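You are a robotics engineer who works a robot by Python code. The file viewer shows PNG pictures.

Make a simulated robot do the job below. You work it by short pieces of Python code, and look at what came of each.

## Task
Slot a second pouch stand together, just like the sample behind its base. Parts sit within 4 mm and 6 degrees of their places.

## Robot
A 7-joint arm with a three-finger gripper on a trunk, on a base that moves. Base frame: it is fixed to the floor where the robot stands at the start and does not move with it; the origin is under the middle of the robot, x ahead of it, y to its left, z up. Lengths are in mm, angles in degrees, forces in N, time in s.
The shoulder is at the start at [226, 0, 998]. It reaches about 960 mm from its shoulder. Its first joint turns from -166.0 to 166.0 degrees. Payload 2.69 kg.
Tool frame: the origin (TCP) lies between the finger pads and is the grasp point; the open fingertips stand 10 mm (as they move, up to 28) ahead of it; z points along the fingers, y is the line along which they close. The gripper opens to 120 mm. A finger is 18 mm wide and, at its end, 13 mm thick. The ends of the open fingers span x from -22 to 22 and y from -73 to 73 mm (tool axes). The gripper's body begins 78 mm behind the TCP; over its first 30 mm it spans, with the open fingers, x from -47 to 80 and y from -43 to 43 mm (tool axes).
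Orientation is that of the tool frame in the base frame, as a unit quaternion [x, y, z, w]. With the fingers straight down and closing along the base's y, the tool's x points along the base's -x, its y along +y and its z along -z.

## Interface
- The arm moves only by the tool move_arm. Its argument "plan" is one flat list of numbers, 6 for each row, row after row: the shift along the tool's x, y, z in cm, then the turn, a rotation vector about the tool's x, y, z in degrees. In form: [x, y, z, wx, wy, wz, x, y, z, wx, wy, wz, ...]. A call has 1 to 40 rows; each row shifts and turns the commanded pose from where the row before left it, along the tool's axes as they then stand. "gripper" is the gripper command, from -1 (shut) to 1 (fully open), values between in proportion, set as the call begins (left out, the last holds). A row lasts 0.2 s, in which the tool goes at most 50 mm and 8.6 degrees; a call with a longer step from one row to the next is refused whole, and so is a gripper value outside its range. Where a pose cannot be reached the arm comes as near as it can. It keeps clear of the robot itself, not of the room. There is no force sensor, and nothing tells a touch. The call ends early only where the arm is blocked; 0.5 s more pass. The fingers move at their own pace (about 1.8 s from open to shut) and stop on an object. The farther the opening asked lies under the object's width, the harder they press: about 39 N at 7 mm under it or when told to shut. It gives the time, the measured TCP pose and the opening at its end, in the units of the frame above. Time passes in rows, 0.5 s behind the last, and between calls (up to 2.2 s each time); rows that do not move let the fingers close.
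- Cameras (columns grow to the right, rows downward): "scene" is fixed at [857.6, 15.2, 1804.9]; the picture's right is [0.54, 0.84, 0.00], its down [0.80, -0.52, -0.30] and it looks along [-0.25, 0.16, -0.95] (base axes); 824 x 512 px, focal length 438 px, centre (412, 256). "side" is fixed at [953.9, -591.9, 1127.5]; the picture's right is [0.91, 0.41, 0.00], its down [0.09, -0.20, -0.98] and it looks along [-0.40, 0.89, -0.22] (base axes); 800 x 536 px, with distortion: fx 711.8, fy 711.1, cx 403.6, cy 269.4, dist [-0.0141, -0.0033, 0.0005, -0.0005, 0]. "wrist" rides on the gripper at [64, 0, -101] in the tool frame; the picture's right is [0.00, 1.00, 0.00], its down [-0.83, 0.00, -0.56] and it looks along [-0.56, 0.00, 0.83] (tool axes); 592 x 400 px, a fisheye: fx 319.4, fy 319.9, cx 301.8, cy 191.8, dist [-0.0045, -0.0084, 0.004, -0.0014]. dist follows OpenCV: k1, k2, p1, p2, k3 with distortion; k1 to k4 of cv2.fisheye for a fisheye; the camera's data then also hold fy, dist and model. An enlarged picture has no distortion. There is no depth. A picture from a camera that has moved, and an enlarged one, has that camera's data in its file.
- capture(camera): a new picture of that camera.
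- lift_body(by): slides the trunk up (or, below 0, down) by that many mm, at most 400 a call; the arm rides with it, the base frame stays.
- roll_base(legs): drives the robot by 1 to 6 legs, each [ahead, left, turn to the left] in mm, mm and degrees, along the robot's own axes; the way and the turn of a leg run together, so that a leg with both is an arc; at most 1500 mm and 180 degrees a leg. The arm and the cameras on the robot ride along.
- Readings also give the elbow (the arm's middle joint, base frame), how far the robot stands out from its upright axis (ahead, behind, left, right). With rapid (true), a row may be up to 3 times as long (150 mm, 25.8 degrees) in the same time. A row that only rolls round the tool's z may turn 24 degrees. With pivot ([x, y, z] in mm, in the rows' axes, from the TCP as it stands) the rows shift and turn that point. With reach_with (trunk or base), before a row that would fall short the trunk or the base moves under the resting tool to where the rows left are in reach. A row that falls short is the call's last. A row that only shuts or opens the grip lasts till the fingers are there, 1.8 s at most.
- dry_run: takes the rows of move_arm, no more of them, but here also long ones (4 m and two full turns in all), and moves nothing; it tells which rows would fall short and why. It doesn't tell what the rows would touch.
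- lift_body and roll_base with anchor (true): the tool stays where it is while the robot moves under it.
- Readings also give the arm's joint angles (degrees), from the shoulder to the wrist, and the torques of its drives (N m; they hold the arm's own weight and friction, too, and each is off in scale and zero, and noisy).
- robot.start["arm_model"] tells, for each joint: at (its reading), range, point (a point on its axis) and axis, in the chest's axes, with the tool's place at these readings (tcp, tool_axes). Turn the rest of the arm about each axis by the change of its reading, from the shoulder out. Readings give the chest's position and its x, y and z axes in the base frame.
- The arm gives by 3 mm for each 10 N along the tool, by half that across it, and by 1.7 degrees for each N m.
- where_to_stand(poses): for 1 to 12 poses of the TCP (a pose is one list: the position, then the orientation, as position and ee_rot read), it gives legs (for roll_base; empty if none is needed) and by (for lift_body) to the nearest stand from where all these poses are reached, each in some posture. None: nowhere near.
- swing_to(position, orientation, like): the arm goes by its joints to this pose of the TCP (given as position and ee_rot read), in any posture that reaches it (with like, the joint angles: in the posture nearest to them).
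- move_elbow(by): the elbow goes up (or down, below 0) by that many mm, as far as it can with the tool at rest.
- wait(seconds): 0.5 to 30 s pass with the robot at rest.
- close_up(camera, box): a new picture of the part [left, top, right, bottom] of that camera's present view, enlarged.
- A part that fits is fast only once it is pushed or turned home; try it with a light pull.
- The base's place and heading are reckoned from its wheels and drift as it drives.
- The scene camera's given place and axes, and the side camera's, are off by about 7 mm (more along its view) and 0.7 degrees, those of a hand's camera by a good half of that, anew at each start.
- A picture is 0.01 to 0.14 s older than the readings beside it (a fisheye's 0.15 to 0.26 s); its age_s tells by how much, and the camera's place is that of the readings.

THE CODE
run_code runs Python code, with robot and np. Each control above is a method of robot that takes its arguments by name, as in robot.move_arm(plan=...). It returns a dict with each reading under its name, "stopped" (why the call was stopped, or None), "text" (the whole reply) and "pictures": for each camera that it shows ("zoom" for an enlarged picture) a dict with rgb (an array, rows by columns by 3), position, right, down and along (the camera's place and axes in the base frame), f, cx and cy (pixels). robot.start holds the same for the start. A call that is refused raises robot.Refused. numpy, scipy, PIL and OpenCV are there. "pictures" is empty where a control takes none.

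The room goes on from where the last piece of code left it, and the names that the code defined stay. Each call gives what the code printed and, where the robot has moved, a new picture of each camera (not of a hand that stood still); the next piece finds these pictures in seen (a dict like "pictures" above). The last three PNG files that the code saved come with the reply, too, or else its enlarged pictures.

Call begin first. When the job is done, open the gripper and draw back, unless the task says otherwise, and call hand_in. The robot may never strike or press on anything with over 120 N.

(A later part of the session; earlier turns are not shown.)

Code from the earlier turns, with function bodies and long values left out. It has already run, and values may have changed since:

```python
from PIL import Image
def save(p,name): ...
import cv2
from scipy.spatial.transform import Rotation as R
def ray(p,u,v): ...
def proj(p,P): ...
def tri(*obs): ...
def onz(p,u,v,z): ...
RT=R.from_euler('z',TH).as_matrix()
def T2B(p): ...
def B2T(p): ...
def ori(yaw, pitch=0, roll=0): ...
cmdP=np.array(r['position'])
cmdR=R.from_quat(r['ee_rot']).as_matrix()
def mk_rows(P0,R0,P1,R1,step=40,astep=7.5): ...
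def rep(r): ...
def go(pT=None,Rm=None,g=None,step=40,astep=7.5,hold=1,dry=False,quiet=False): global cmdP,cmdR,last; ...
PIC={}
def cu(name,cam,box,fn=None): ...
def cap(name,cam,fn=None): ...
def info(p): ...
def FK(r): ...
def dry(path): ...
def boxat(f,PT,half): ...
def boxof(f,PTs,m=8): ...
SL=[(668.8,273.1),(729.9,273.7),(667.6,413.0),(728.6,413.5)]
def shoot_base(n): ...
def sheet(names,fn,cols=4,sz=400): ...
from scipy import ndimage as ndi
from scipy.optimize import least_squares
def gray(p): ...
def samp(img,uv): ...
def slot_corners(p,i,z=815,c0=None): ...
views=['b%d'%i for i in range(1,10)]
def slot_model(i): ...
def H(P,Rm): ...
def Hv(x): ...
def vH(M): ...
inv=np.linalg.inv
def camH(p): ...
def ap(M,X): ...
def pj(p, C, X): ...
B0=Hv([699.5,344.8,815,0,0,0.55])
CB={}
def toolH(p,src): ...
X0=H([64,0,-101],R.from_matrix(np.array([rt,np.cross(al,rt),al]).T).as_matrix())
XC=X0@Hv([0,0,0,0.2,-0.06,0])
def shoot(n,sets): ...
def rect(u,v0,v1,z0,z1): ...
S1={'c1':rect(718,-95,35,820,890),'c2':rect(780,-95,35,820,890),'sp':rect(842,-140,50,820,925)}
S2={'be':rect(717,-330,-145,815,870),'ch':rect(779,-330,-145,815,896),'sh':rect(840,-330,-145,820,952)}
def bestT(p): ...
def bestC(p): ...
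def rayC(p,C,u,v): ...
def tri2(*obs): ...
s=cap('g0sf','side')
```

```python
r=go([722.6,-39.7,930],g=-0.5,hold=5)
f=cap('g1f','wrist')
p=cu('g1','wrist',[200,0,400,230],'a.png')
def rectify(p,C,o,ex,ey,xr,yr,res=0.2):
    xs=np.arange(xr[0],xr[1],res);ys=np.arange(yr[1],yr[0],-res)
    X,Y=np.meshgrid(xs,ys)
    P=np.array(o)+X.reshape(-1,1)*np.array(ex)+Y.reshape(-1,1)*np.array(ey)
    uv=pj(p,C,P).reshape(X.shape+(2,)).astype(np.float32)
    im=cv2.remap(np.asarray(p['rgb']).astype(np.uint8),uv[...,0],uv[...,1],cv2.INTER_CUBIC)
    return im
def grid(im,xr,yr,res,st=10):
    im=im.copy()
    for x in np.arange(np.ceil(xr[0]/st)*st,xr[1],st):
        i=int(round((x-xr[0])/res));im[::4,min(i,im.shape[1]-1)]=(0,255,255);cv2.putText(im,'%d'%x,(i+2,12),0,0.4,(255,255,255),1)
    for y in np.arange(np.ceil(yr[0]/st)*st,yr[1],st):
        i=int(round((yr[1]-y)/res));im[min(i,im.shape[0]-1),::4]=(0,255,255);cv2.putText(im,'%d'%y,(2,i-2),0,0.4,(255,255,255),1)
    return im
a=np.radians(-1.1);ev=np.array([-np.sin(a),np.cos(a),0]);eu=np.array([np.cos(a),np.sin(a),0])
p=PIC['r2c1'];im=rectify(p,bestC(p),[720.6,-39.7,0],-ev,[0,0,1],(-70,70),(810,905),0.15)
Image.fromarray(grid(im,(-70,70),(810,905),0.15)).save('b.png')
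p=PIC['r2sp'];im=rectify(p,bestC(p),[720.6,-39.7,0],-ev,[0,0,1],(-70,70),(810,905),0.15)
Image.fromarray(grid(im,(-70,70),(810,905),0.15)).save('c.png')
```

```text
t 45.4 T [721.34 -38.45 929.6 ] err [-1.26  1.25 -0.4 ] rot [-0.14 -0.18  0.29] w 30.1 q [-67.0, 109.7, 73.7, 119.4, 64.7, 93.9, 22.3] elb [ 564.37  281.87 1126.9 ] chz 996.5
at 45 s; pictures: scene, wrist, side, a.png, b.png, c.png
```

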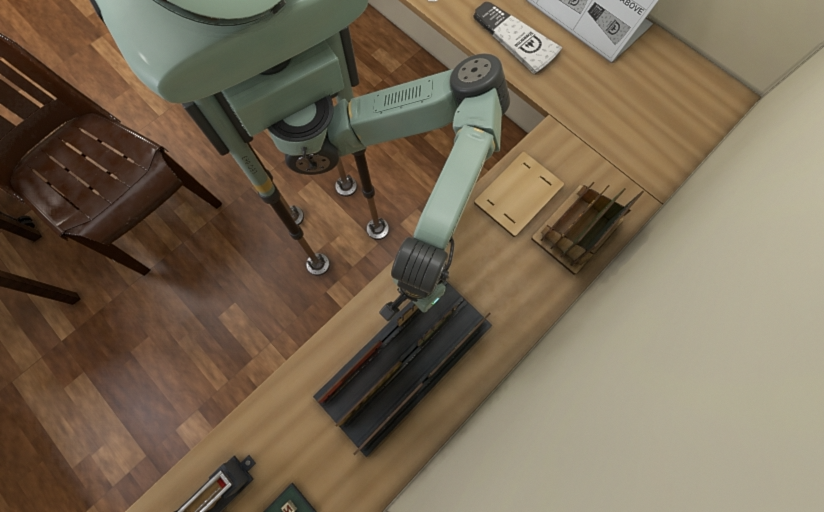

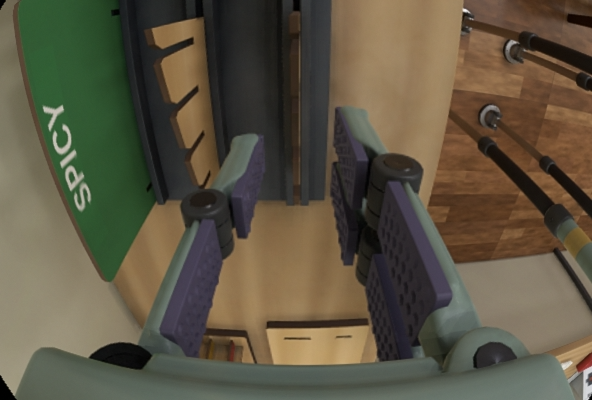

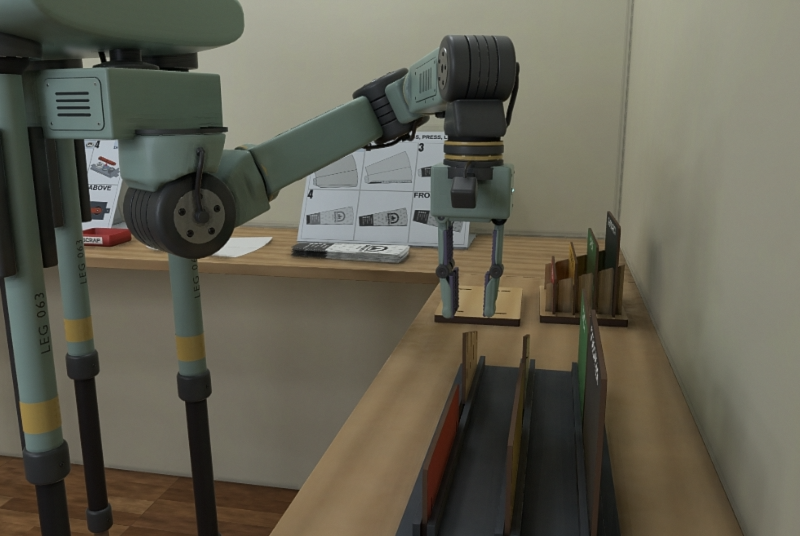

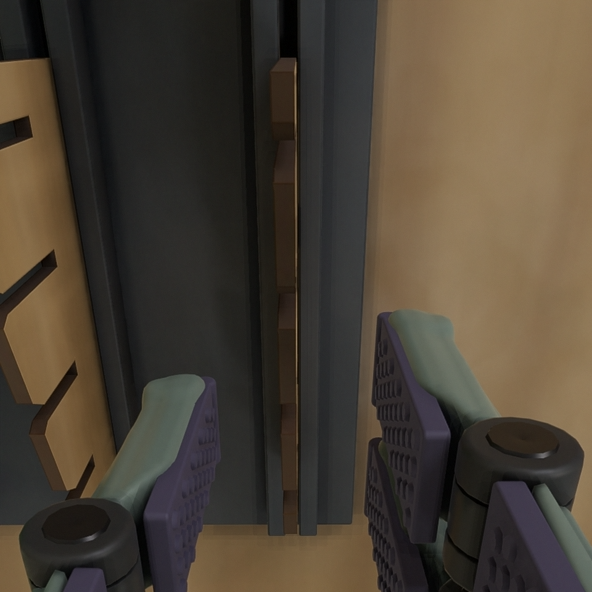

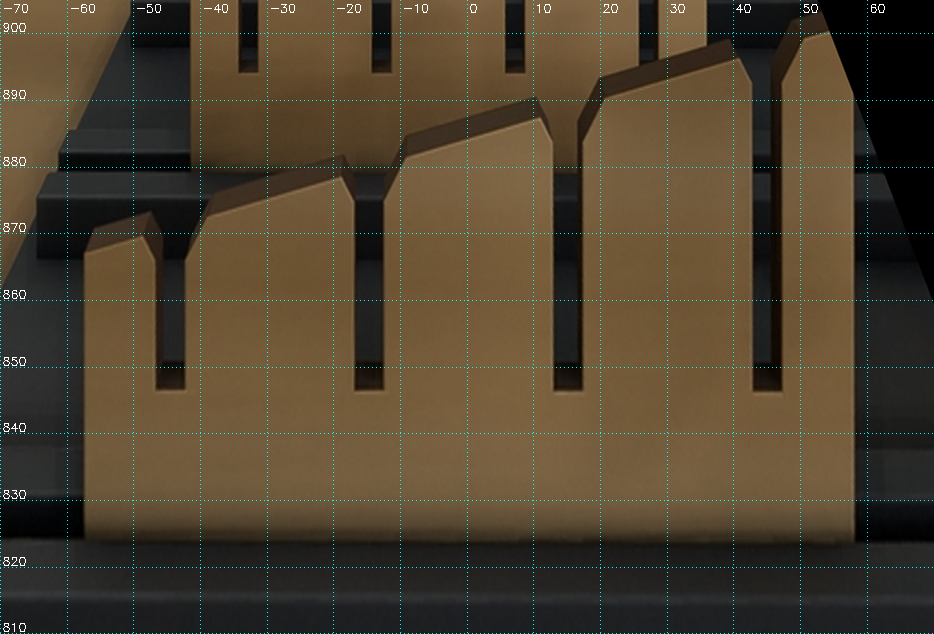

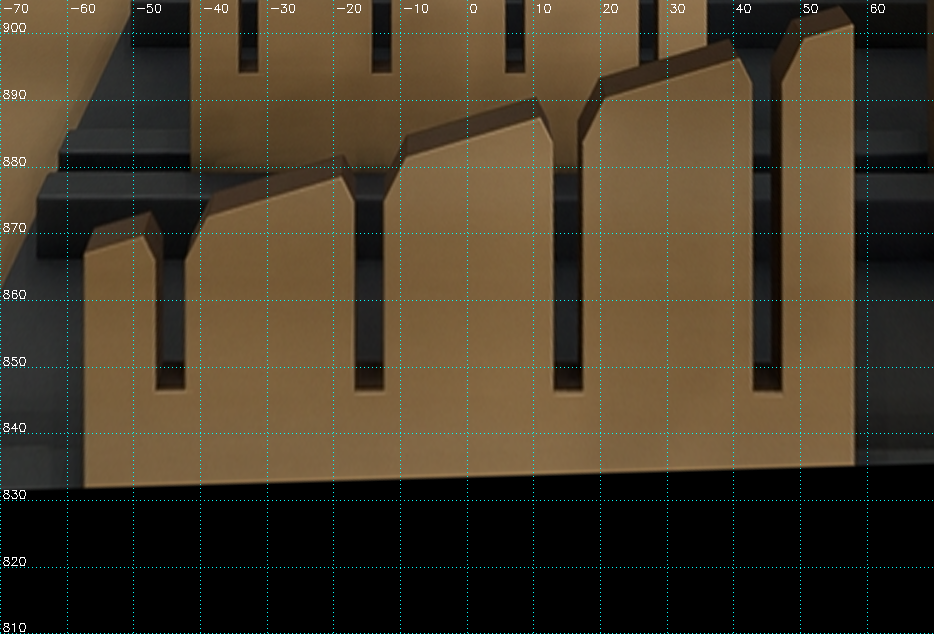

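```python
def onplane(p,C,u,v,ax,val):
    o,d=rayC(p,C,u,v);return o+d*(val-o[ax])/d[ax]
p=PIC['g1'];C=bestC(p);T=bestT(p)
print(vH(T)[:3])
for uv,z in [((271.5,72),901.5),((294,72),901.5),((272.5,122),899.3),((294.5,122),899.3),((282.5,533),867),((298,533),867)]:
    X=onplane(p,C,*uv,2,z);print(X,ap(inv(T),X)[0])
r=go([722.9,-39.9,870],hold=4,step=25)
f=cap('g2f','wrist')
p=cu('g2','wrist',[200,0,400,300],'a.png')
s=cap('g2sf','side')
cu('g2s','side',boxof(s,[(670,-40,800),(790,-40,920)]),'b.png')
```

```text
[721.62 -38.72 930.09]
[723.02 -97.98 901.5 ] [59.29 -2.87 28.44]
[719.49 -97.9  901.5 ] [59.28  0.66 28.45]
[723.26 -90.87 899.3 ] [52.18 -2.95 30.66]
[719.63 -90.78 899.3 ] [52.17  0.68 30.67]
[726.35  16.32 867.  ] [-54.98  -3.66  63.21]
[721.89  16.44 867.  ] [-54.99   0.8   63.23]
t 46.9 T [722.13 -39.46 870.4 ] err [-0.77  0.44  0.4 ] rot [-0.14 -0.18  0.29] w 30.1 q [-66.6, 106.0, 80.6, 123.2, 71.4, 89.0, 20.7] elb [ 574.51  287.53 1102.  ] chz 996.5
at 47 s; pictures: scene, wrist, side, a.png, b.png
```

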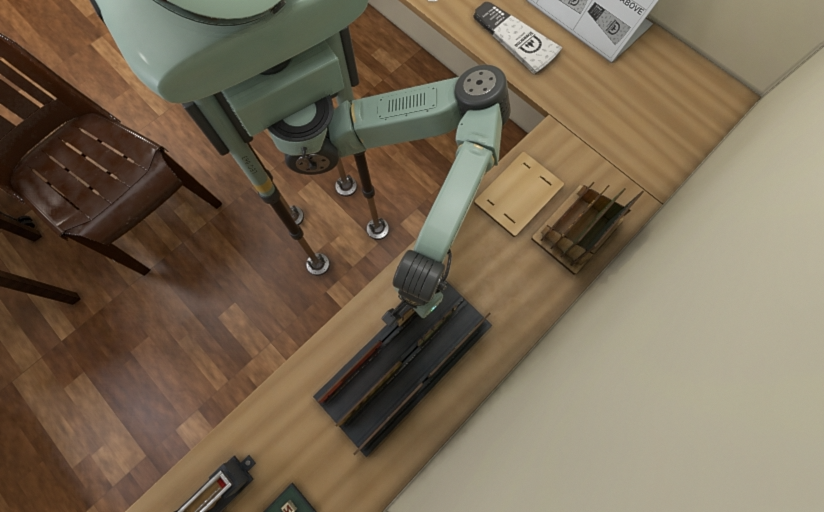

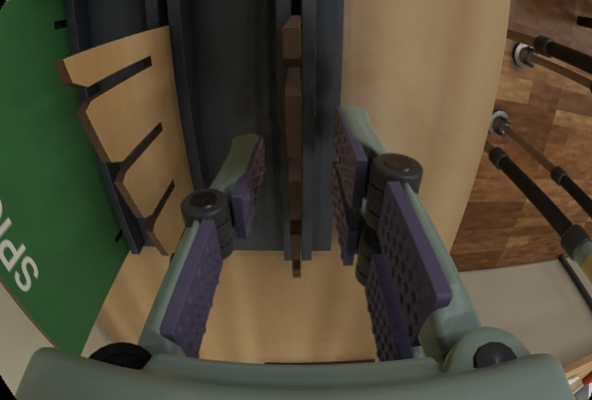

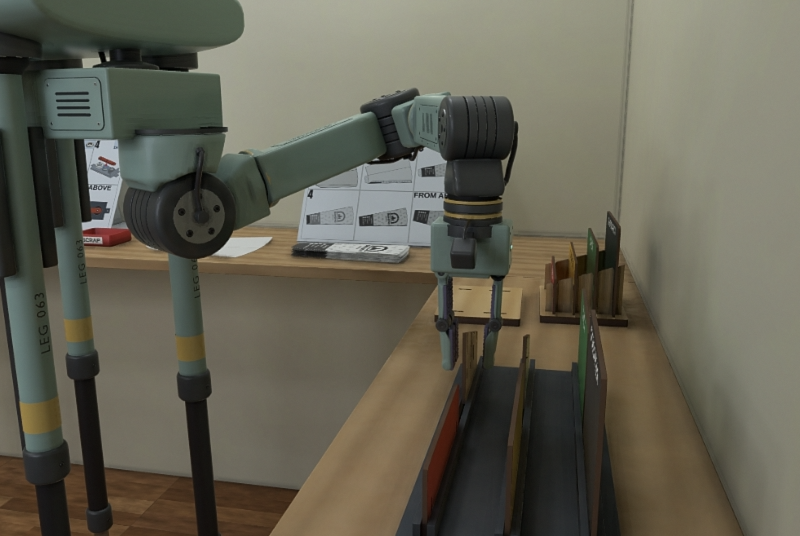

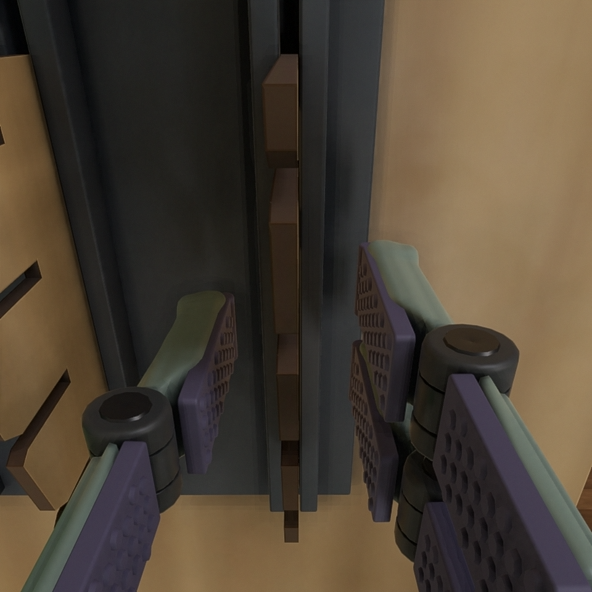

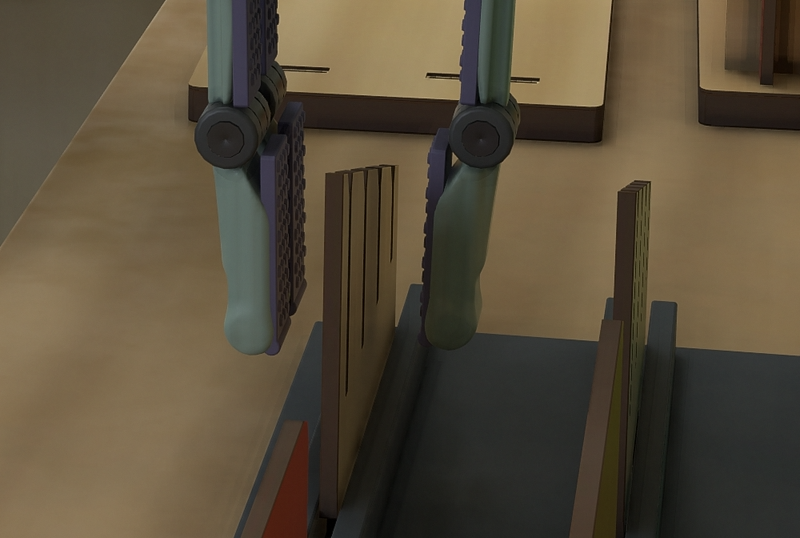

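```python
p=PIC['g0']
for uv,x in [((247,20),20),((247,200),10),((247,465),-8),((249,560),-20)]:
    print(onplane(p,XC,*uv,0,x))
p=PIC['g2'];C=bestC(p);T=bestT(p)
print(vH(T)[:3])
for uv,z in [((263,84.5),901.5),((297,84),901.5),((284.5,542),867),((298.5,542),867),((280,55),824),((298,55),824)]:
    X=onplane(p,C,*uv,2,z);print(X,ap(inv(T),X)[0])
```

```text
[20.  -0.2 22.9]
[10.    0.04 -1.24]
[ -8.     0.14 -20.51]
[-20.     0.24 -21.2 ]
[722.24 -39.46 870.33]
[723.22 -98.24 901.5 ] [ 58.68  -2.29 -31.3 ]
[719.43 -98.2  901.5 ] [ 58.72   1.49 -31.29]
[726.12  16.36 867.  ] [-55.89  -2.57   3.43]
[722.2   16.47 867.  ] [-55.9    1.35   3.44]
[723.52 -98.25 824.  ] [58.84 -2.8  46.2 ]
[719.39 -98.14 824.  ] [58.84  1.33 46.21]
at 47 s; pictures: none, as the robot has not moved
```

```python
r=go([723.2,-39.9,870],hold=1)
r=go(g=-1,hold=6)
f=cap('g3f','wrist')
p=cu('g3','wrist',[200,0,400,300],'a.png')
cu('g3s','side',boxof(s,[(670,-40,800),(790,-40,920)]),'b.png')
print(r['joint torques'])
```

```text
t 47.4 T [722.23 -39.48 870.4 ] err [-0.97  0.42  0.4 ] rot [-0.14 -0.18  0.29] w 30.1 q [-66.6, 106.0, 80.6, 123.2, 71.4, 89.0, 20.7] elb [ 574.51  287.53 1102.  ] chz 996.5 
t 49.8 T [723.35 -38.61 869.6 ] err [ 0.15  1.29 -0.4 ] rot [-0.14 -0.18  0.13] w 3.9 q [-66.4, 106.0, 80.7, 123.0, 71.5, 89.0, 20.7] elb [ 574.78  288.29 1100.4 ] chz 996.5 
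[-0.26, 9.87, -11.91, -3.18, -0.07, -0.03, 0.06]
at 50 s; pictures: scene, wrist, side, a.png, b.png
```

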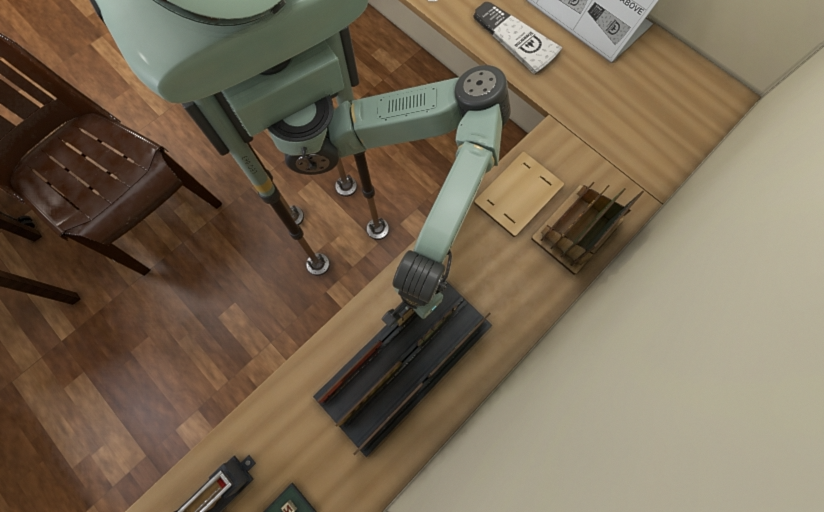

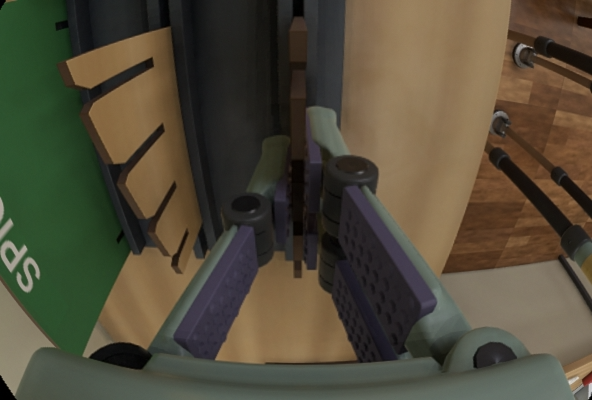

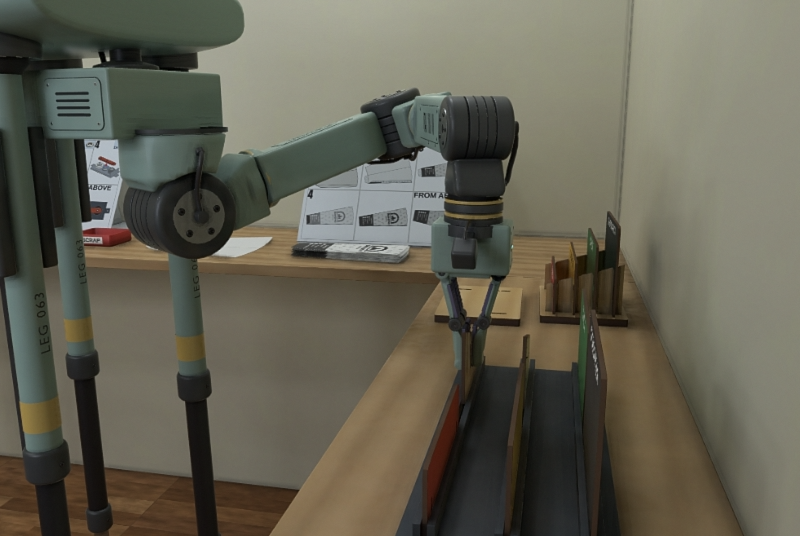

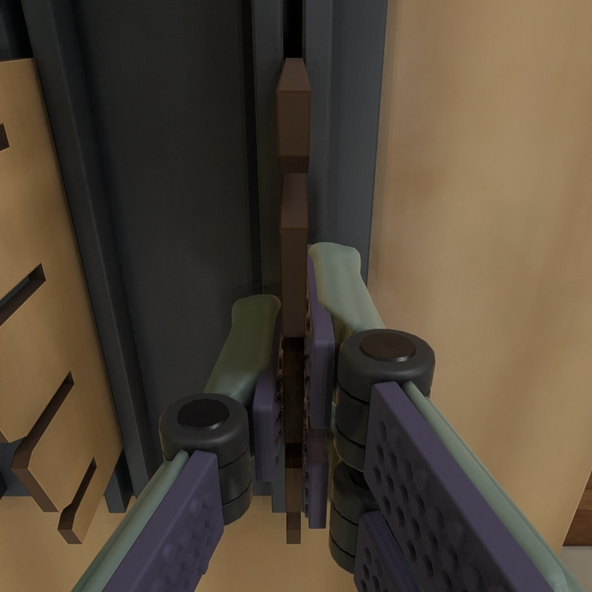

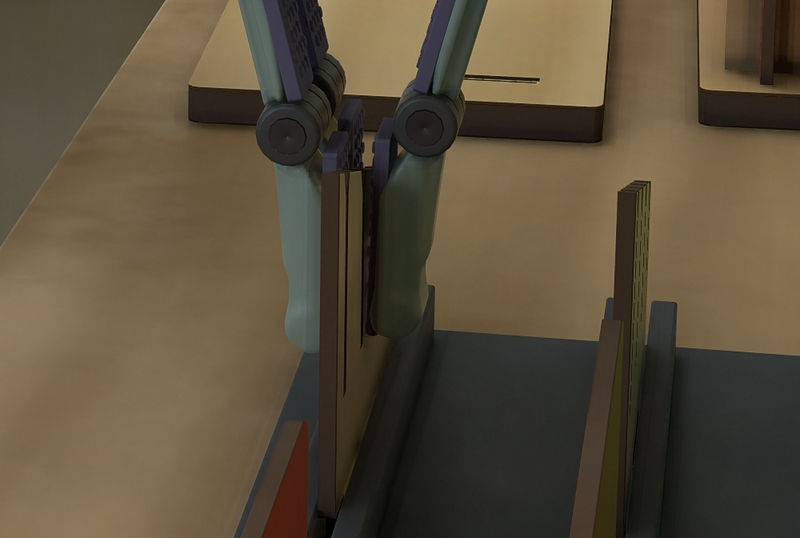

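```python
r=go([723.2,-39.9,900],step=8,hold=2)
r=go([723.2,-39.9,975],step=25,hold=2)
cu('g4','wrist',[200,0,400,300])
r=go([700,200,975],ori(315))
r=go([700,415,950],ori(360.2))
r=go([700,415,905],hold=4,step=20)
f=cap('h1f','wrist')
p=cu('h1','wrist',[200,0,400,300],'a.png')
s=cap('h1sf','side')
cu('h1s','side',boxof(s,[(630,415,800),(770,415,940),(630,250,800),(770,250,800)]),'b.png')
cu('h1s2','side',boxof(s,[(640,415,810),(760,415,870)]),'c.png')
```

```text
t 51.1 T [722.27 -40.21 900.9 ] err [-0.93 -0.31  0.9 ] rot [ 0.09 -0.07  0.13] w 3.9 q [-66.7, 107.9, 77.1, 121.4, 68.1, 91.3, 21.3] elb [ 568.36  285.36 1114.6 ] chz 996.5 
t 52.3 T [722.23 -40.81 977.6 ] err [-0.97 -0.91  2.6 ] rot [ 0.09 -0.07  0.13] w 3.9 q [-66.3, 112.5, 69.3, 115.2, 60.7, 97.7, 23.2] elb [ 561.61  274.81 1143.9 ] chz 996.5 
t 54.4 T [699.41 198.66 975.9 ] err [-0.59 -1.34  0.9 ] rot [-0.35 -0.38 -0.2 ] w 3.9 q [-99.5, 108.8, 67.9, 114.0, 63.2, 101.5, 11.1] elb [ 393.7   366.33 1124.3 ] chz 996.5 
t 56.4 T [700.67 416.15 949.1 ] err [ 0.67  1.15 -0.9 ] rot [ 0.21  0.14 -0.24] w 3.9 q [-107.4, 107.1, 79.2, 90.2, 72.8, 100.1, 0.7] elb [ 347.8  376.  1107.8] chz 996.5 
t 57.8 T [699.43 416.54 903.9 ] err [-0.57  1.54 -1.1 ] rot [ 0.21  0.14 -0.24] w 3.9 q [-108.3, 104.0, 82.0, 93.7, 75.6, 96.6, -0.4] elb [ 341.31  380.37 1089.1 ] chz 996.5
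at 58 s; pictures: scene, wrist, side, a.png, b.png, c.png
```

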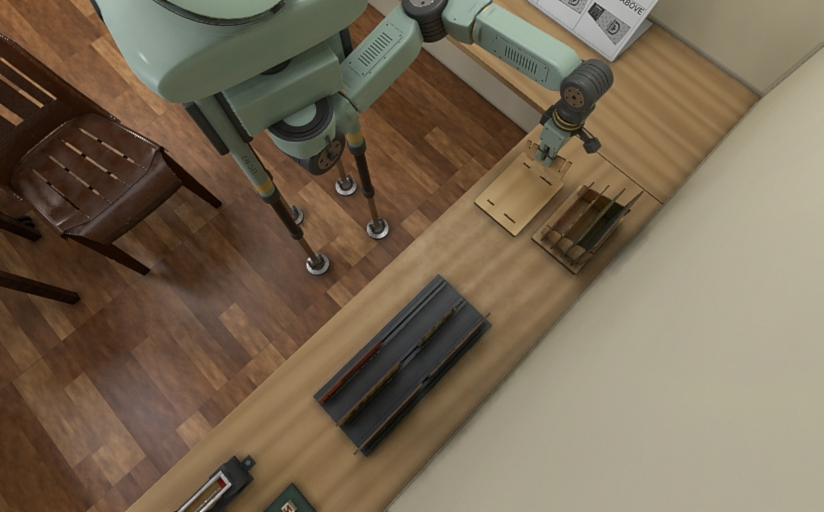

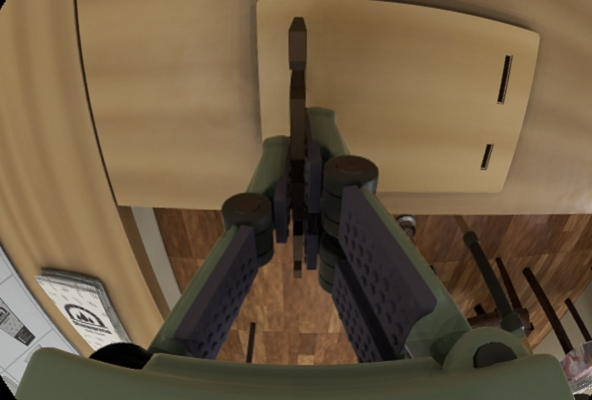

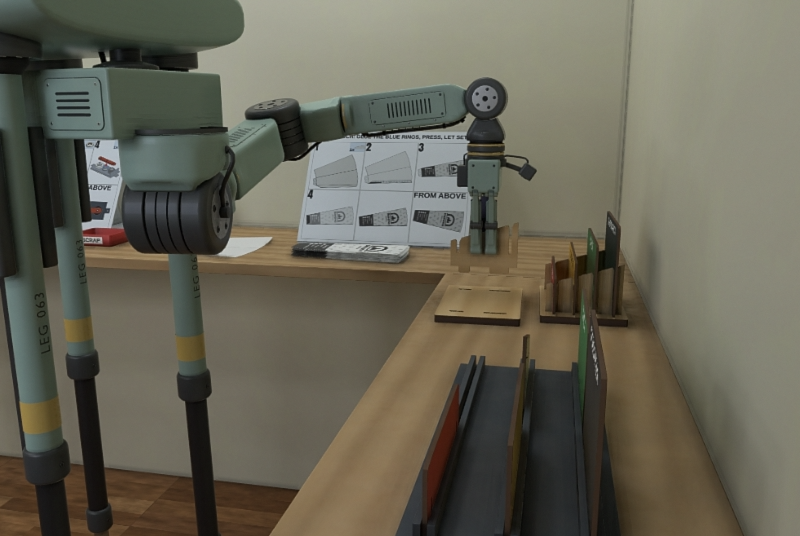

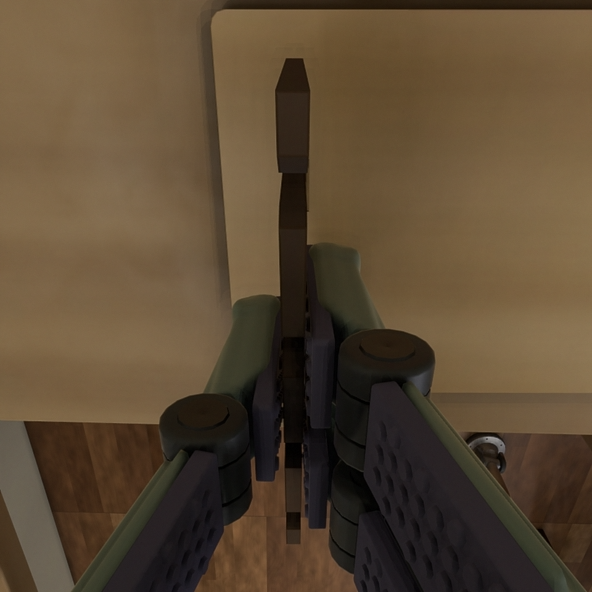

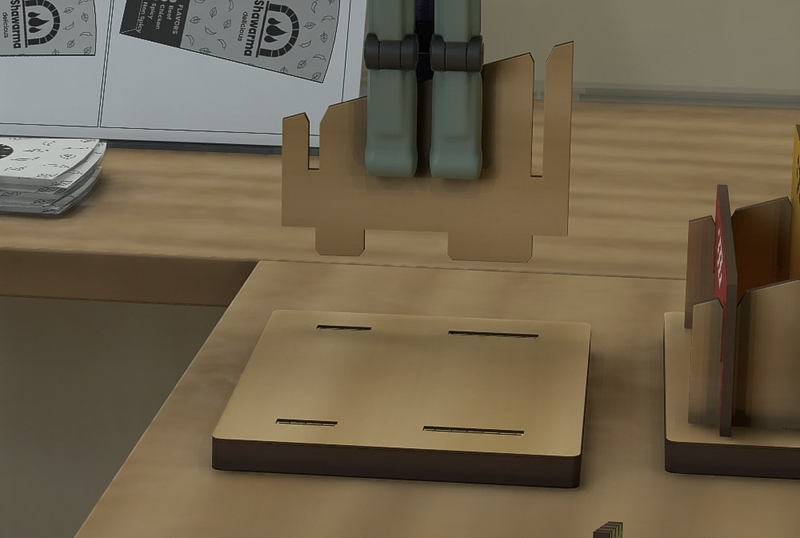

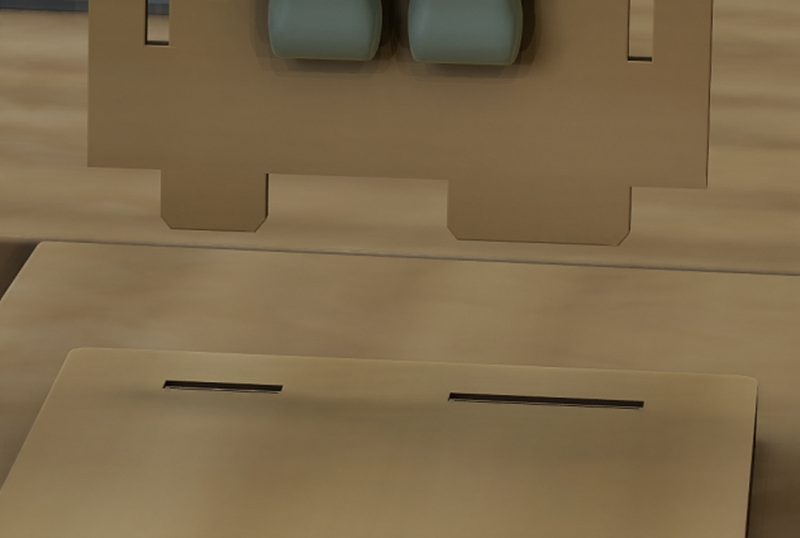

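```python
def edge_pts(p,C,A,B,n=12,rng=6,pol=0,chan=None,thr=1.0,sig=0.8):
    img=np.asarray(p['rgb']).astype(float)
    g=gray(p) if chan is None else img@np.array(chan,float)
    t=(np.arange(n)+.5)/n
    P=np.array(A,float)+t[:,None]*(np.array(B,float)-np.array(A,float))
    uv=pj(p,C,P);ab=pj(p,C,np.array([A,B],float));d=ab[1]-ab[0];Ln=np.linalg.norm(d);d/=Ln;nn=np.array([-d[1],d[0]])
    s=np.arange(-rng,rng+.01,.25);w=np.linspace(-1,1,5)*min(4,Ln/n/2)
    out=[]
    for q in uv:
        pts=q+s[:,None,None]*nn+w[None,:,None]*d
        if pts.min()<1 or pts[...,0].max()>g.shape[1]-2 or pts[...,1].max()>g.shape[0]-2: continue
        pr=ndi.gaussian_filter1d(samp(g,pts).mean(1),sig*4,order=1,mode='nearest')*4
        pr=np.abs(pr) if pol==0 else pr*pol
        j=np.argmax(pr)
        if j<2 or j>len(s)-3 or pr[j]<thr: continue
        o=.5*(pr[j-1]-pr[j+1])/(pr[j-1]-2*pr[j]+pr[j+1])
        out.append(q+(s[j]+o*.25)*nn)
    return np.array(out).reshape(-1,2)
def line_res(p,C,A,B,pts):
    ab=pj(p,C,np.array([A,B],float));d=ab[1]-ab[0];d/=np.linalg.norm(d);return (pts-ab[0])@np.array([-d[1],d[0]])
def inward_pol(p,C,A,B,inside):
    return int(np.sign(line_res(p,C,A,B,pj(p,C,np.array([inside],float)))[0]))
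for n in views[:-1]:
    p=PIC[n];C=CB[n];o=[]
    for A,B,ax in [((-63.5,-80,0),(-63.5,80,0),0),((68.5,-80,0),(68.5,80,0),0),((-50,-96,0),(55,-96,0),1),((-50,96,0),(55,96,0),1)]:
        pts=edge_pts(p,C,A,B,rng=7,pol=inward_pol(p,C,A,B,(0,0,0)))
        X=np.array([onplane(p,C,*q,2,0) for q in pts]);o.append('%.2f(%.2f)'%(np.median(X[:,ax]),X[:,ax].std()) if len(X) else '-')
    print(n,o)
```

```text
b1 ['-62.52(0.03)', '69.34(0.05)', '-96.15(0.01)', '95.80(0.04)']
b2 ['-62.59(0.01)', '69.26(0.01)', '-96.09(0.01)', '95.79(0.02)']
b3 ['-62.41(0.02)', '69.47(0.03)', '-96.08(0.02)', '95.70(0.02)']
b4 ['-62.36(0.01)', '69.56(0.03)', '-96.05(0.01)', '95.85(0.02)']
b5 ['-62.41(0.01)', '69.51(0.03)', '-96.03(0.01)', '95.93(0.04)']
b6 ['-62.26(0.02)', '69.53(0.06)', '-96.00(0.03)', '95.84(0.02)']
b7 ['-62.27(0.01)', '69.64(0.02)', '-95.93(0.03)', '96.03(0.03)']
b8 ['-62.29(0.02)', '69.61(0.02)', '-95.87(0.04)', '96.03(0.02)']
at 58 s; pictures: none, as the robot has not moved
```

```python
BW=B0@Hv([-0.09,0.51,-1.44,0,0,-0.35])   # base pose in table frame
OUT=[((-62.4,-88,0),(-62.4,88,0)),((69.5,-88,0),(69.5,88,0)),((-55,-95.95,0),(62,-95.95,0)),((-55,95.95,0),(62,95.95,0))]
def draw(p,C,segs,pts=None,fn=None,col=(0,255,0)):
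    im=np.asarray(p['rgb']).astype(np.uint8).copy()
    for A,B in segs:
        if min(ap(inv(C),np.array([A,B],float))[:,2])<5: continue
        ab=(pj(p,C,np.array([A,B],float))*16).round().astype(int);cv2.line(im,tuple(map(int,ab[0])),tuple(map(int,ab[1])),col,1,cv2.LINE_AA,4)
    if pts is not None:
        for q in pts: cv2.circle(im,(int(round(q[0])),int(round(q[1]))),2,(255,0,255),-1)
    if fn: Image.fromarray(im).save(fn)
    return im
def fit_cam(C0,items,rngs=(10,4,2),prior=(3,3,3,.3,.3,.3),extra=None):
    # items: list of (pic, A, B, pol or inside point)
    C=C0.copy()
    for rg in rngs:
        M=[]
        for p,A,B,ins in items:
            pol=ins if np.isscalar(ins) else inward_pol(p,C,A,B,ins)
            M.append((p,A,B,edge_pts(p,C,A,B,n=14,rng=rg,pol=pol)))
        def f(x):
            Cx=C0@Hv(x);o=[line_res(p,Cx,A,B,q)/0.3 for p,A,B,q in M]
            if extra: o.append(extra(Cx))
            return np.r_[np.concatenate(o),x/np.array(prior)]
        s=least_squares(f,np.zeros(6),loss='cauchy');C=C0@Hv(s.x)
    st=[(len(q),round(float(np.median(np.abs(line_res(p,C,A,B,q)))),2) if len(q) else None) for p,A,B,q in M]
    return C,s.x,st,M
def locate_base(n,slots,outl,fn=None):
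    f=cap(n+'f','wrist')
    p=cu(n+'w','wrist',boxof(f,[(636,248,815),(636,441,815),(770,248,815),(770,441,815)],m=4))
    ob={}
    for i in slots:
        q=cu(n+'s%d'%i,'wrist',boxat(f,(SL[i][0],SL[i][1]+1.5,815),36));ob[i]=(q,slot_corners(q,i,c0=(SL[i][0],SL[i][1]+2))[1])
    ex=lambda Cx: np.concatenate([(pj(q,Cx,slot_model(i))-uv).ravel()/0.7 for i,(q,uv) in ob.items()]) if ob else np.zeros(0)
    C,x,st,M=fit_cam(inv(BW)@bestC(p),[(p,A,B,(0,0,0)) for A,B in outl],extra=ex)
    print('corr',x,st,'slot res',np.sqrt(np.mean(ex(C)**2))*.7 if ob else '')
    if fn: draw(p,C,outl,np.vstack([m[3] for m in M]),fn)
    Tb=C@inv(XC);p['Cb']=C
    return Tb
def tilt(Tb,yaw):
    a=np.radians(yaw);M=np.array([[np.cos(a),np.sin(a),0],[np.sin(a),-np.cos(a),0],[0,0,-1.]]).T
    return np.degrees(R.from_matrix(Tb[:3,:3]@M.T).as_rotvec())
Tb=locate_base('h1',[0,1],[((-62.4,-88,0),(-62.4,10,0)),OUT[1],OUT[2],((10,95.95,0),(62,95.95,0))],'a.png')
print(Tb[:3,3],tilt(Tb,0), 'expected',(inv(BW)@bestT(PIC['h1w']))[:3,3])
# side camera
p=PIC['h1s'];CS0=inv(BW)@camH(p)
pts3=[];pts2=[]
for i,(a,b) in {0:((277,419.3),(337,421.5)),1:((424.5,426),(524,430.5)),2:((318,325),(371.5,327)),3:((449.5,331),(538.5,334.5))}.items():
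    m=slot_model(i);pts3+=[m[2],m[3]];pts2+=[a,b]
pts3=np.array(pts3);pts2=np.array(pts2)
s=least_squares(lambda x:np.r_[(pj(p,CS0@Hv(x),pts3)-pts2).ravel()/.5,x/np.array([5,5,8,.5,.5,.5])],np.zeros(6));print(s.x,s.fun)
CS1=CS0@Hv(s.x)
p2=PIC['h1s2']
its=[(p,*OUT[2],(0,0,0)),(p,*OUT[1],(0,0,0)),(p,*OUT[0],0),(p,*OUT[3],0)]+[(p2,slot_model(i)[2]+[1,0,0],slot_model(i)[3]-[1,0,0],(0,200,0)) for i in (2,3)]
CS,x,st,M=fit_cam(CS1,its,rngs=(3,2),prior=(5,5,8,.5,.5,.5),extra=lambda C:(pj(p,C,pts3)-pts2).ravel()/.7);print(x,st,CS[:3,3],CS0[:3,3])
im=rectify(p,CS,[0,68,0],[1,0,0],[0,0,1],(-70,75),(-5,130),0.15)
Image.fromarray(grid(im,(-70,75),(-5,130),0.15)).save('b.png')
im=rectify(p2,CS,[0,68,0],[1,0,0],[0,0,1],(-70,75),(-5,70),0.1)
Image.fromarray(grid(im,(-70,75),(-5,70),0.1)).save('c.png')
```

```text
corr [-0.65 -0.32  0.32 -0.07  0.01  0.1 ] [(14, 0.02), (14, 0.03), (14, 0.02), (14, 0.02)] slot res 1.18385246591015
[ 0.67 71.22 90.85] [ 0.14 -0.12  0.09] expected [ 0.7  70.6  91.21]
[-8.58 -0.72 -6.4  -0.13  0.46  0.35] [-0.29 -0.76  0.73  0.58 -1.41 -0.22  0.28  0.3  -0.49  0.27  0.87  0.8  -0.5  -0.73  0.82 -0.23 -1.72 -0.14 -0.8  -0.26  0.91  0.69]
[-2.87 -1.39 -1.44 -0.08  0.14 -0.1 ] [(14, 0.03), (14, 0.03), (14, 0.02), (13, 0.08), (14, 0.07), (14, 0.05)] [   83.05 -1146.15   317.75] [   92.93 -1136.95   313.94]
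at 58 s; pictures: a.png, b.png, c.png
```

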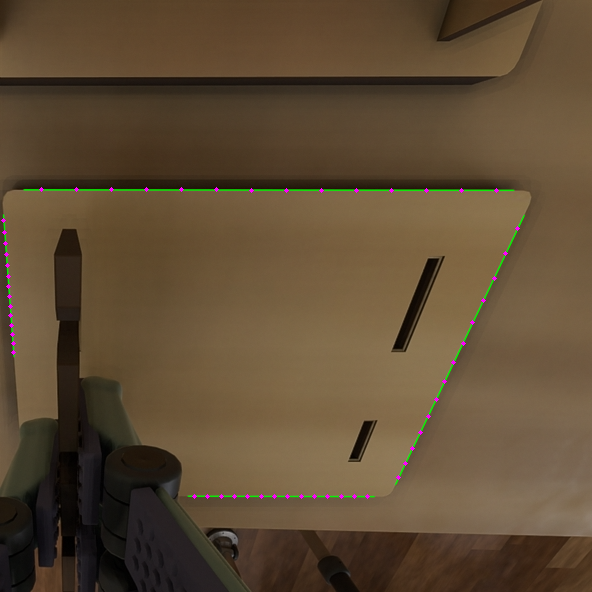

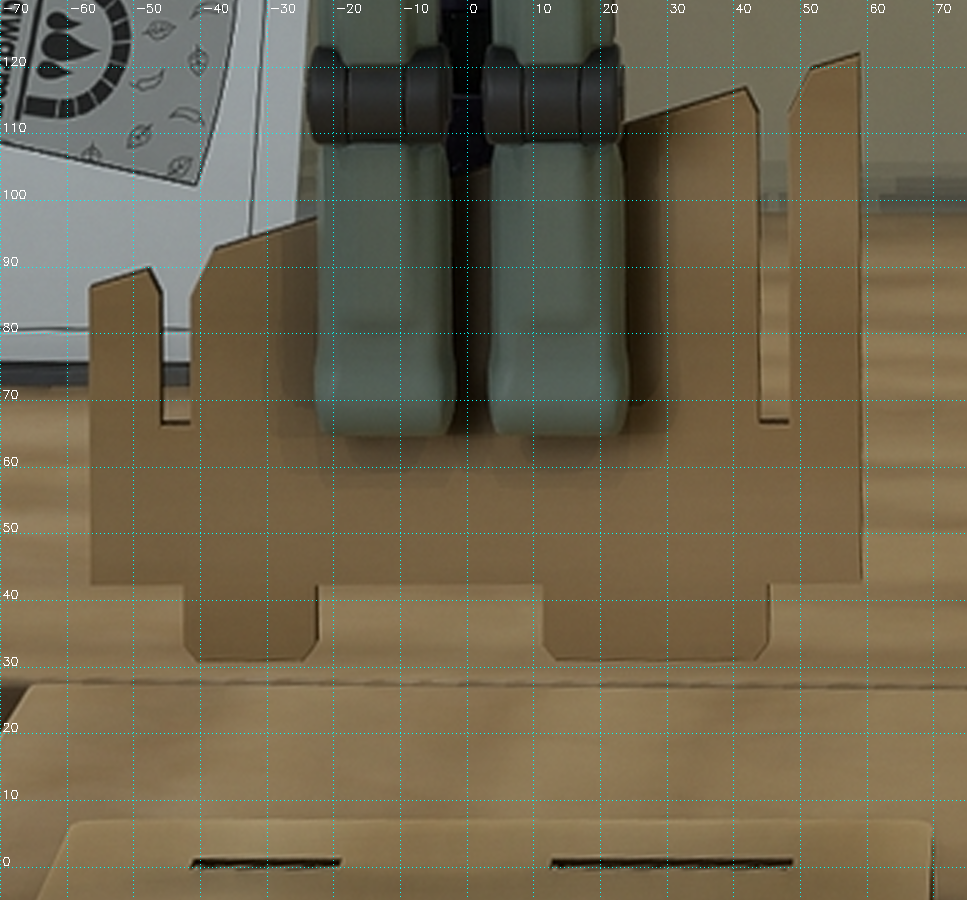

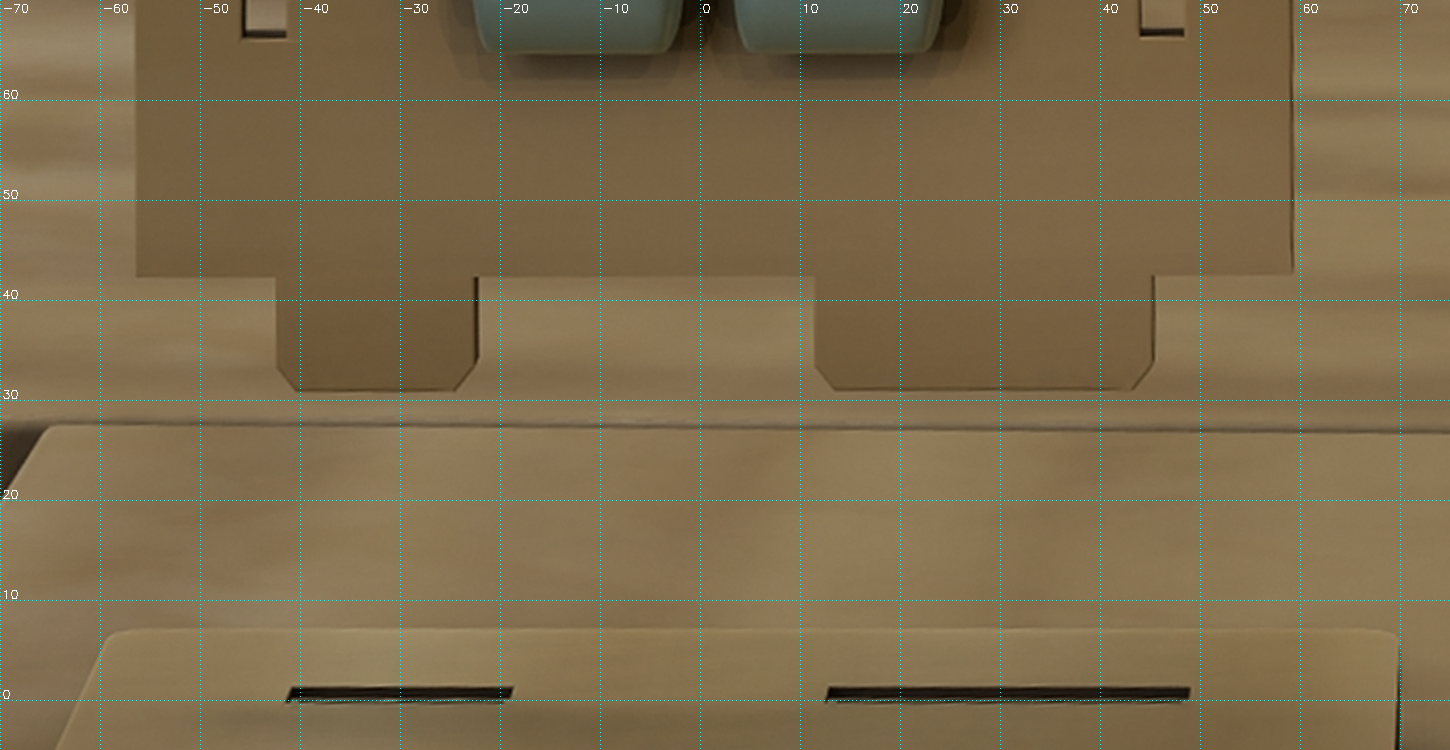

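```python
def plate_fit(p,segs,y0=0,rng=5,fn=None):
    # segs: list of ((x,z),(x,z)) outline pieces in tool frame; returns y of left/right edges
    out=[];allp=[];ss=[]
    for (x0,z0),(x1,z1) in segs:
        row=[]
        for sg in(-1,1):
            A=(x0,y0+2*sg,z0);B=(x1,y0+2*sg,z1)
            pts=edge_pts(p,XC,A,B,n=6,rng=rng,pol=-inward_pol(p,XC,A,B,(x0,y0,z0)))
            allp.append(pts);ss.append((A,B))
            ys=[]
            for q in pts:
                o,d=rayC(p,XC,*q);nrm=np.array([z1-z0,0,-(x1-x0)]);t=((np.array(A)-o)@nrm)/(d@nrm);ys.append((o+t*d)[1])
            row.append(np.median(ys) if ys else np.nan)
        out.append(((x0+x1)/2,(z0+z1)/2,row[0],row[1],np.mean(row),row[1]-row[0]))
    if fn: draw(p,XC,ss,np.vstack(allp),fn)
    return np.array(out)
def comb_segs(cx,zb):
    top=lambda s: zb-(44.8+(s+58)*0.3)
    return [((cx+57.9,zb-2),(cx+57.9,zb-20)),((cx+57.9,zb-25),(cx+57.9,zb-55)),((cx+57.9,zb-60),(cx+57.9,zb-78)),((cx+57,top(57)),(cx+51,top(51))),((cx+40,top(40)),(cx+33,top(33))),((cx-51,top(-51)),(cx-57,top(-57)))]
pa=cu('h1n','wrist',[260,5,340,105]);pb=cu('h1b','wrist',[260,225,340,305])
sg=comb_segs(0.7,48.9)
print(plate_fit(pa,sg[:5],y0=1,rng=14,fn='a.png'));print(plate_fit(pb,sg[5:],y0=0,rng=10,fn='b.png'))
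```

```text
[[ 58.6   37.9   -1.03   2.38   0.68   3.4 ]
 [ 58.6    8.9   -1.13   2.54   0.71   3.67]
 [ 58.6  -20.1   -0.91   2.73   0.91   3.64]
 [ 54.7  -29.5   -1.08   2.92   0.92   3.99]
 [ 37.2  -24.25  -1.22   2.76   0.77   3.98]]
[[-53.3    2.9   -2.14   1.86  -0.14   4.  ]]
at 58 s; pictures: a.png, b.png
```

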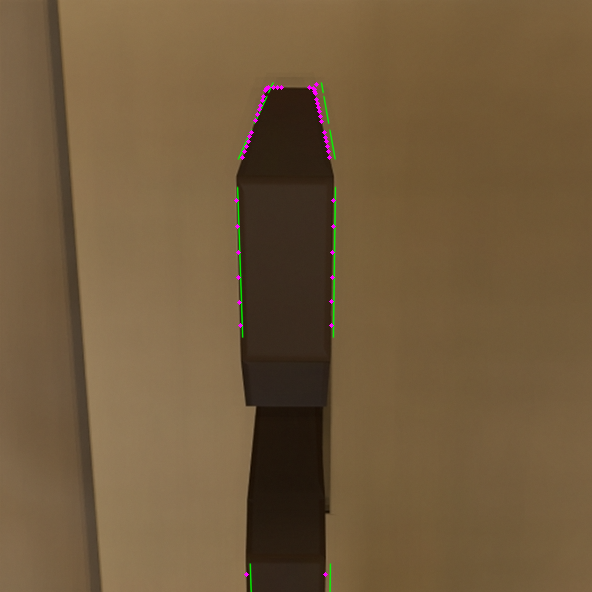

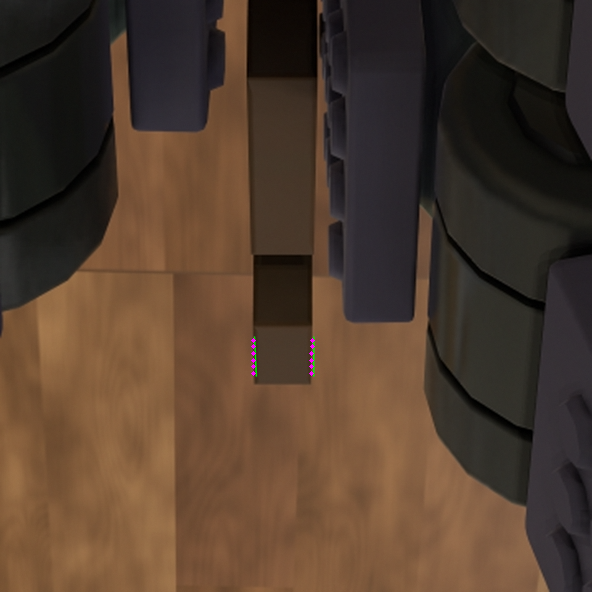

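```python
def part_in_tool(fit,cx,zb,pitch=0):
    A=np.c_[np.ones(len(fit)),fit[:,0],fit[:,1]];ok=~np.isnan(fit[:,4])
    c=np.linalg.lstsq(A[ok],fit[ok,4],rcond=None)[0]
    ex=np.array([1,c[1],0]);ez=-np.array([0,c[2],1]);ex/=np.linalg.norm(ex);ey=np.cross(ez,ex);ey/=np.linalg.norm(ey);ez=np.cross(ex,ey)
    print('plane',c[0],np.degrees(c[1:]))
    return H([cx,c[0]+c[1]*cx+c[2]*zb,zb],np.array([ex,ey,ez]).T@R.from_euler('y',pitch,degrees=True).as_matrix())
fit=np.vstack([plate_fit(pa,sg[:5],y0=1,rng=14),plate_fit(pb,sg[5:],y0=0,rng=10)])
PT=part_in_tool(fit,0.75,48.9)
print(vH(Tb@PT))
def servo(Tb,PT,target,gain_rot=1.0,**kw):
    # Tb measured tool pose in base frame; target part pose in base frame
    Tw=BW@Tb; Td=BW@target@inv(PT)
    dP=Td[:3,3]-Tw[:3,3]; dR=R.from_matrix(Td[:3,:3]@Tw[:3,:3].T).as_rotvec()*gain_rot
    print('move',dP,np.degrees(dR))
    return go(B2T(cmdP)+dP,RT@R.from_rotvec(dR).as_matrix()@RT.T@cmdR,**kw)
r=servo(Tb,PT,Hv([3.5,70,15,0,0,0]),step=10,hold=4)
OF=[((-62.4,-88,0),(-62.4,-10,0)),OUT[1],OUT[2],((20,95.95,0),(62,95.95,0))]
Tb=locate_base('h2',[0,1],OF,'a.png');print(vH(Tb@PT))
def sideview(n,y,fn,xr=(-70,75),zr=(-8,50),res=0.1):
    box=boxof(PIC['h1sf'],[(640,345+y,812),(765,345+y,860)])
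    p=cu(n,'side',box)
    im=rectify(p,CS,[0,y,0],[1,0,0],[0,0,1],xr,zr,res)
    Image.fromarray(grid(im,xr,zr,res)).save(fn)
sideview('h2s',68,'b.png')
```

```text
plane 0.3228138229638326 [ 0.48 -0.27]
[ 1.53 71.24 41.95  0.41 -0.13 -0.39]
move [  2.08  -0.89 -26.95] [-0.41  0.12  0.39]
t 59.3 T [703.26 413.6  878.3 ] err [ 1.18 -0.51  0.25] rot [-0.06  0.19 -0.19] w 3.9 q [-108.1, 102.0, 84.0, 94.6, 77.0, 94.8, -1.4] elb [ 344.17  384.74 1078.1 ] chz 996.5 
corr [-0.34 -0.46 -0.03 -0.    0.01  0.06] [(14, 0.04), (14, 0.02), (14, 0.04), (14, 0.02)] slot res 0.9518048034284008
[ 4.53 68.47 15.58 -0.26 -0.07  0.07]
at 59 s; pictures: scene, wrist, side, a.png, b.png
```

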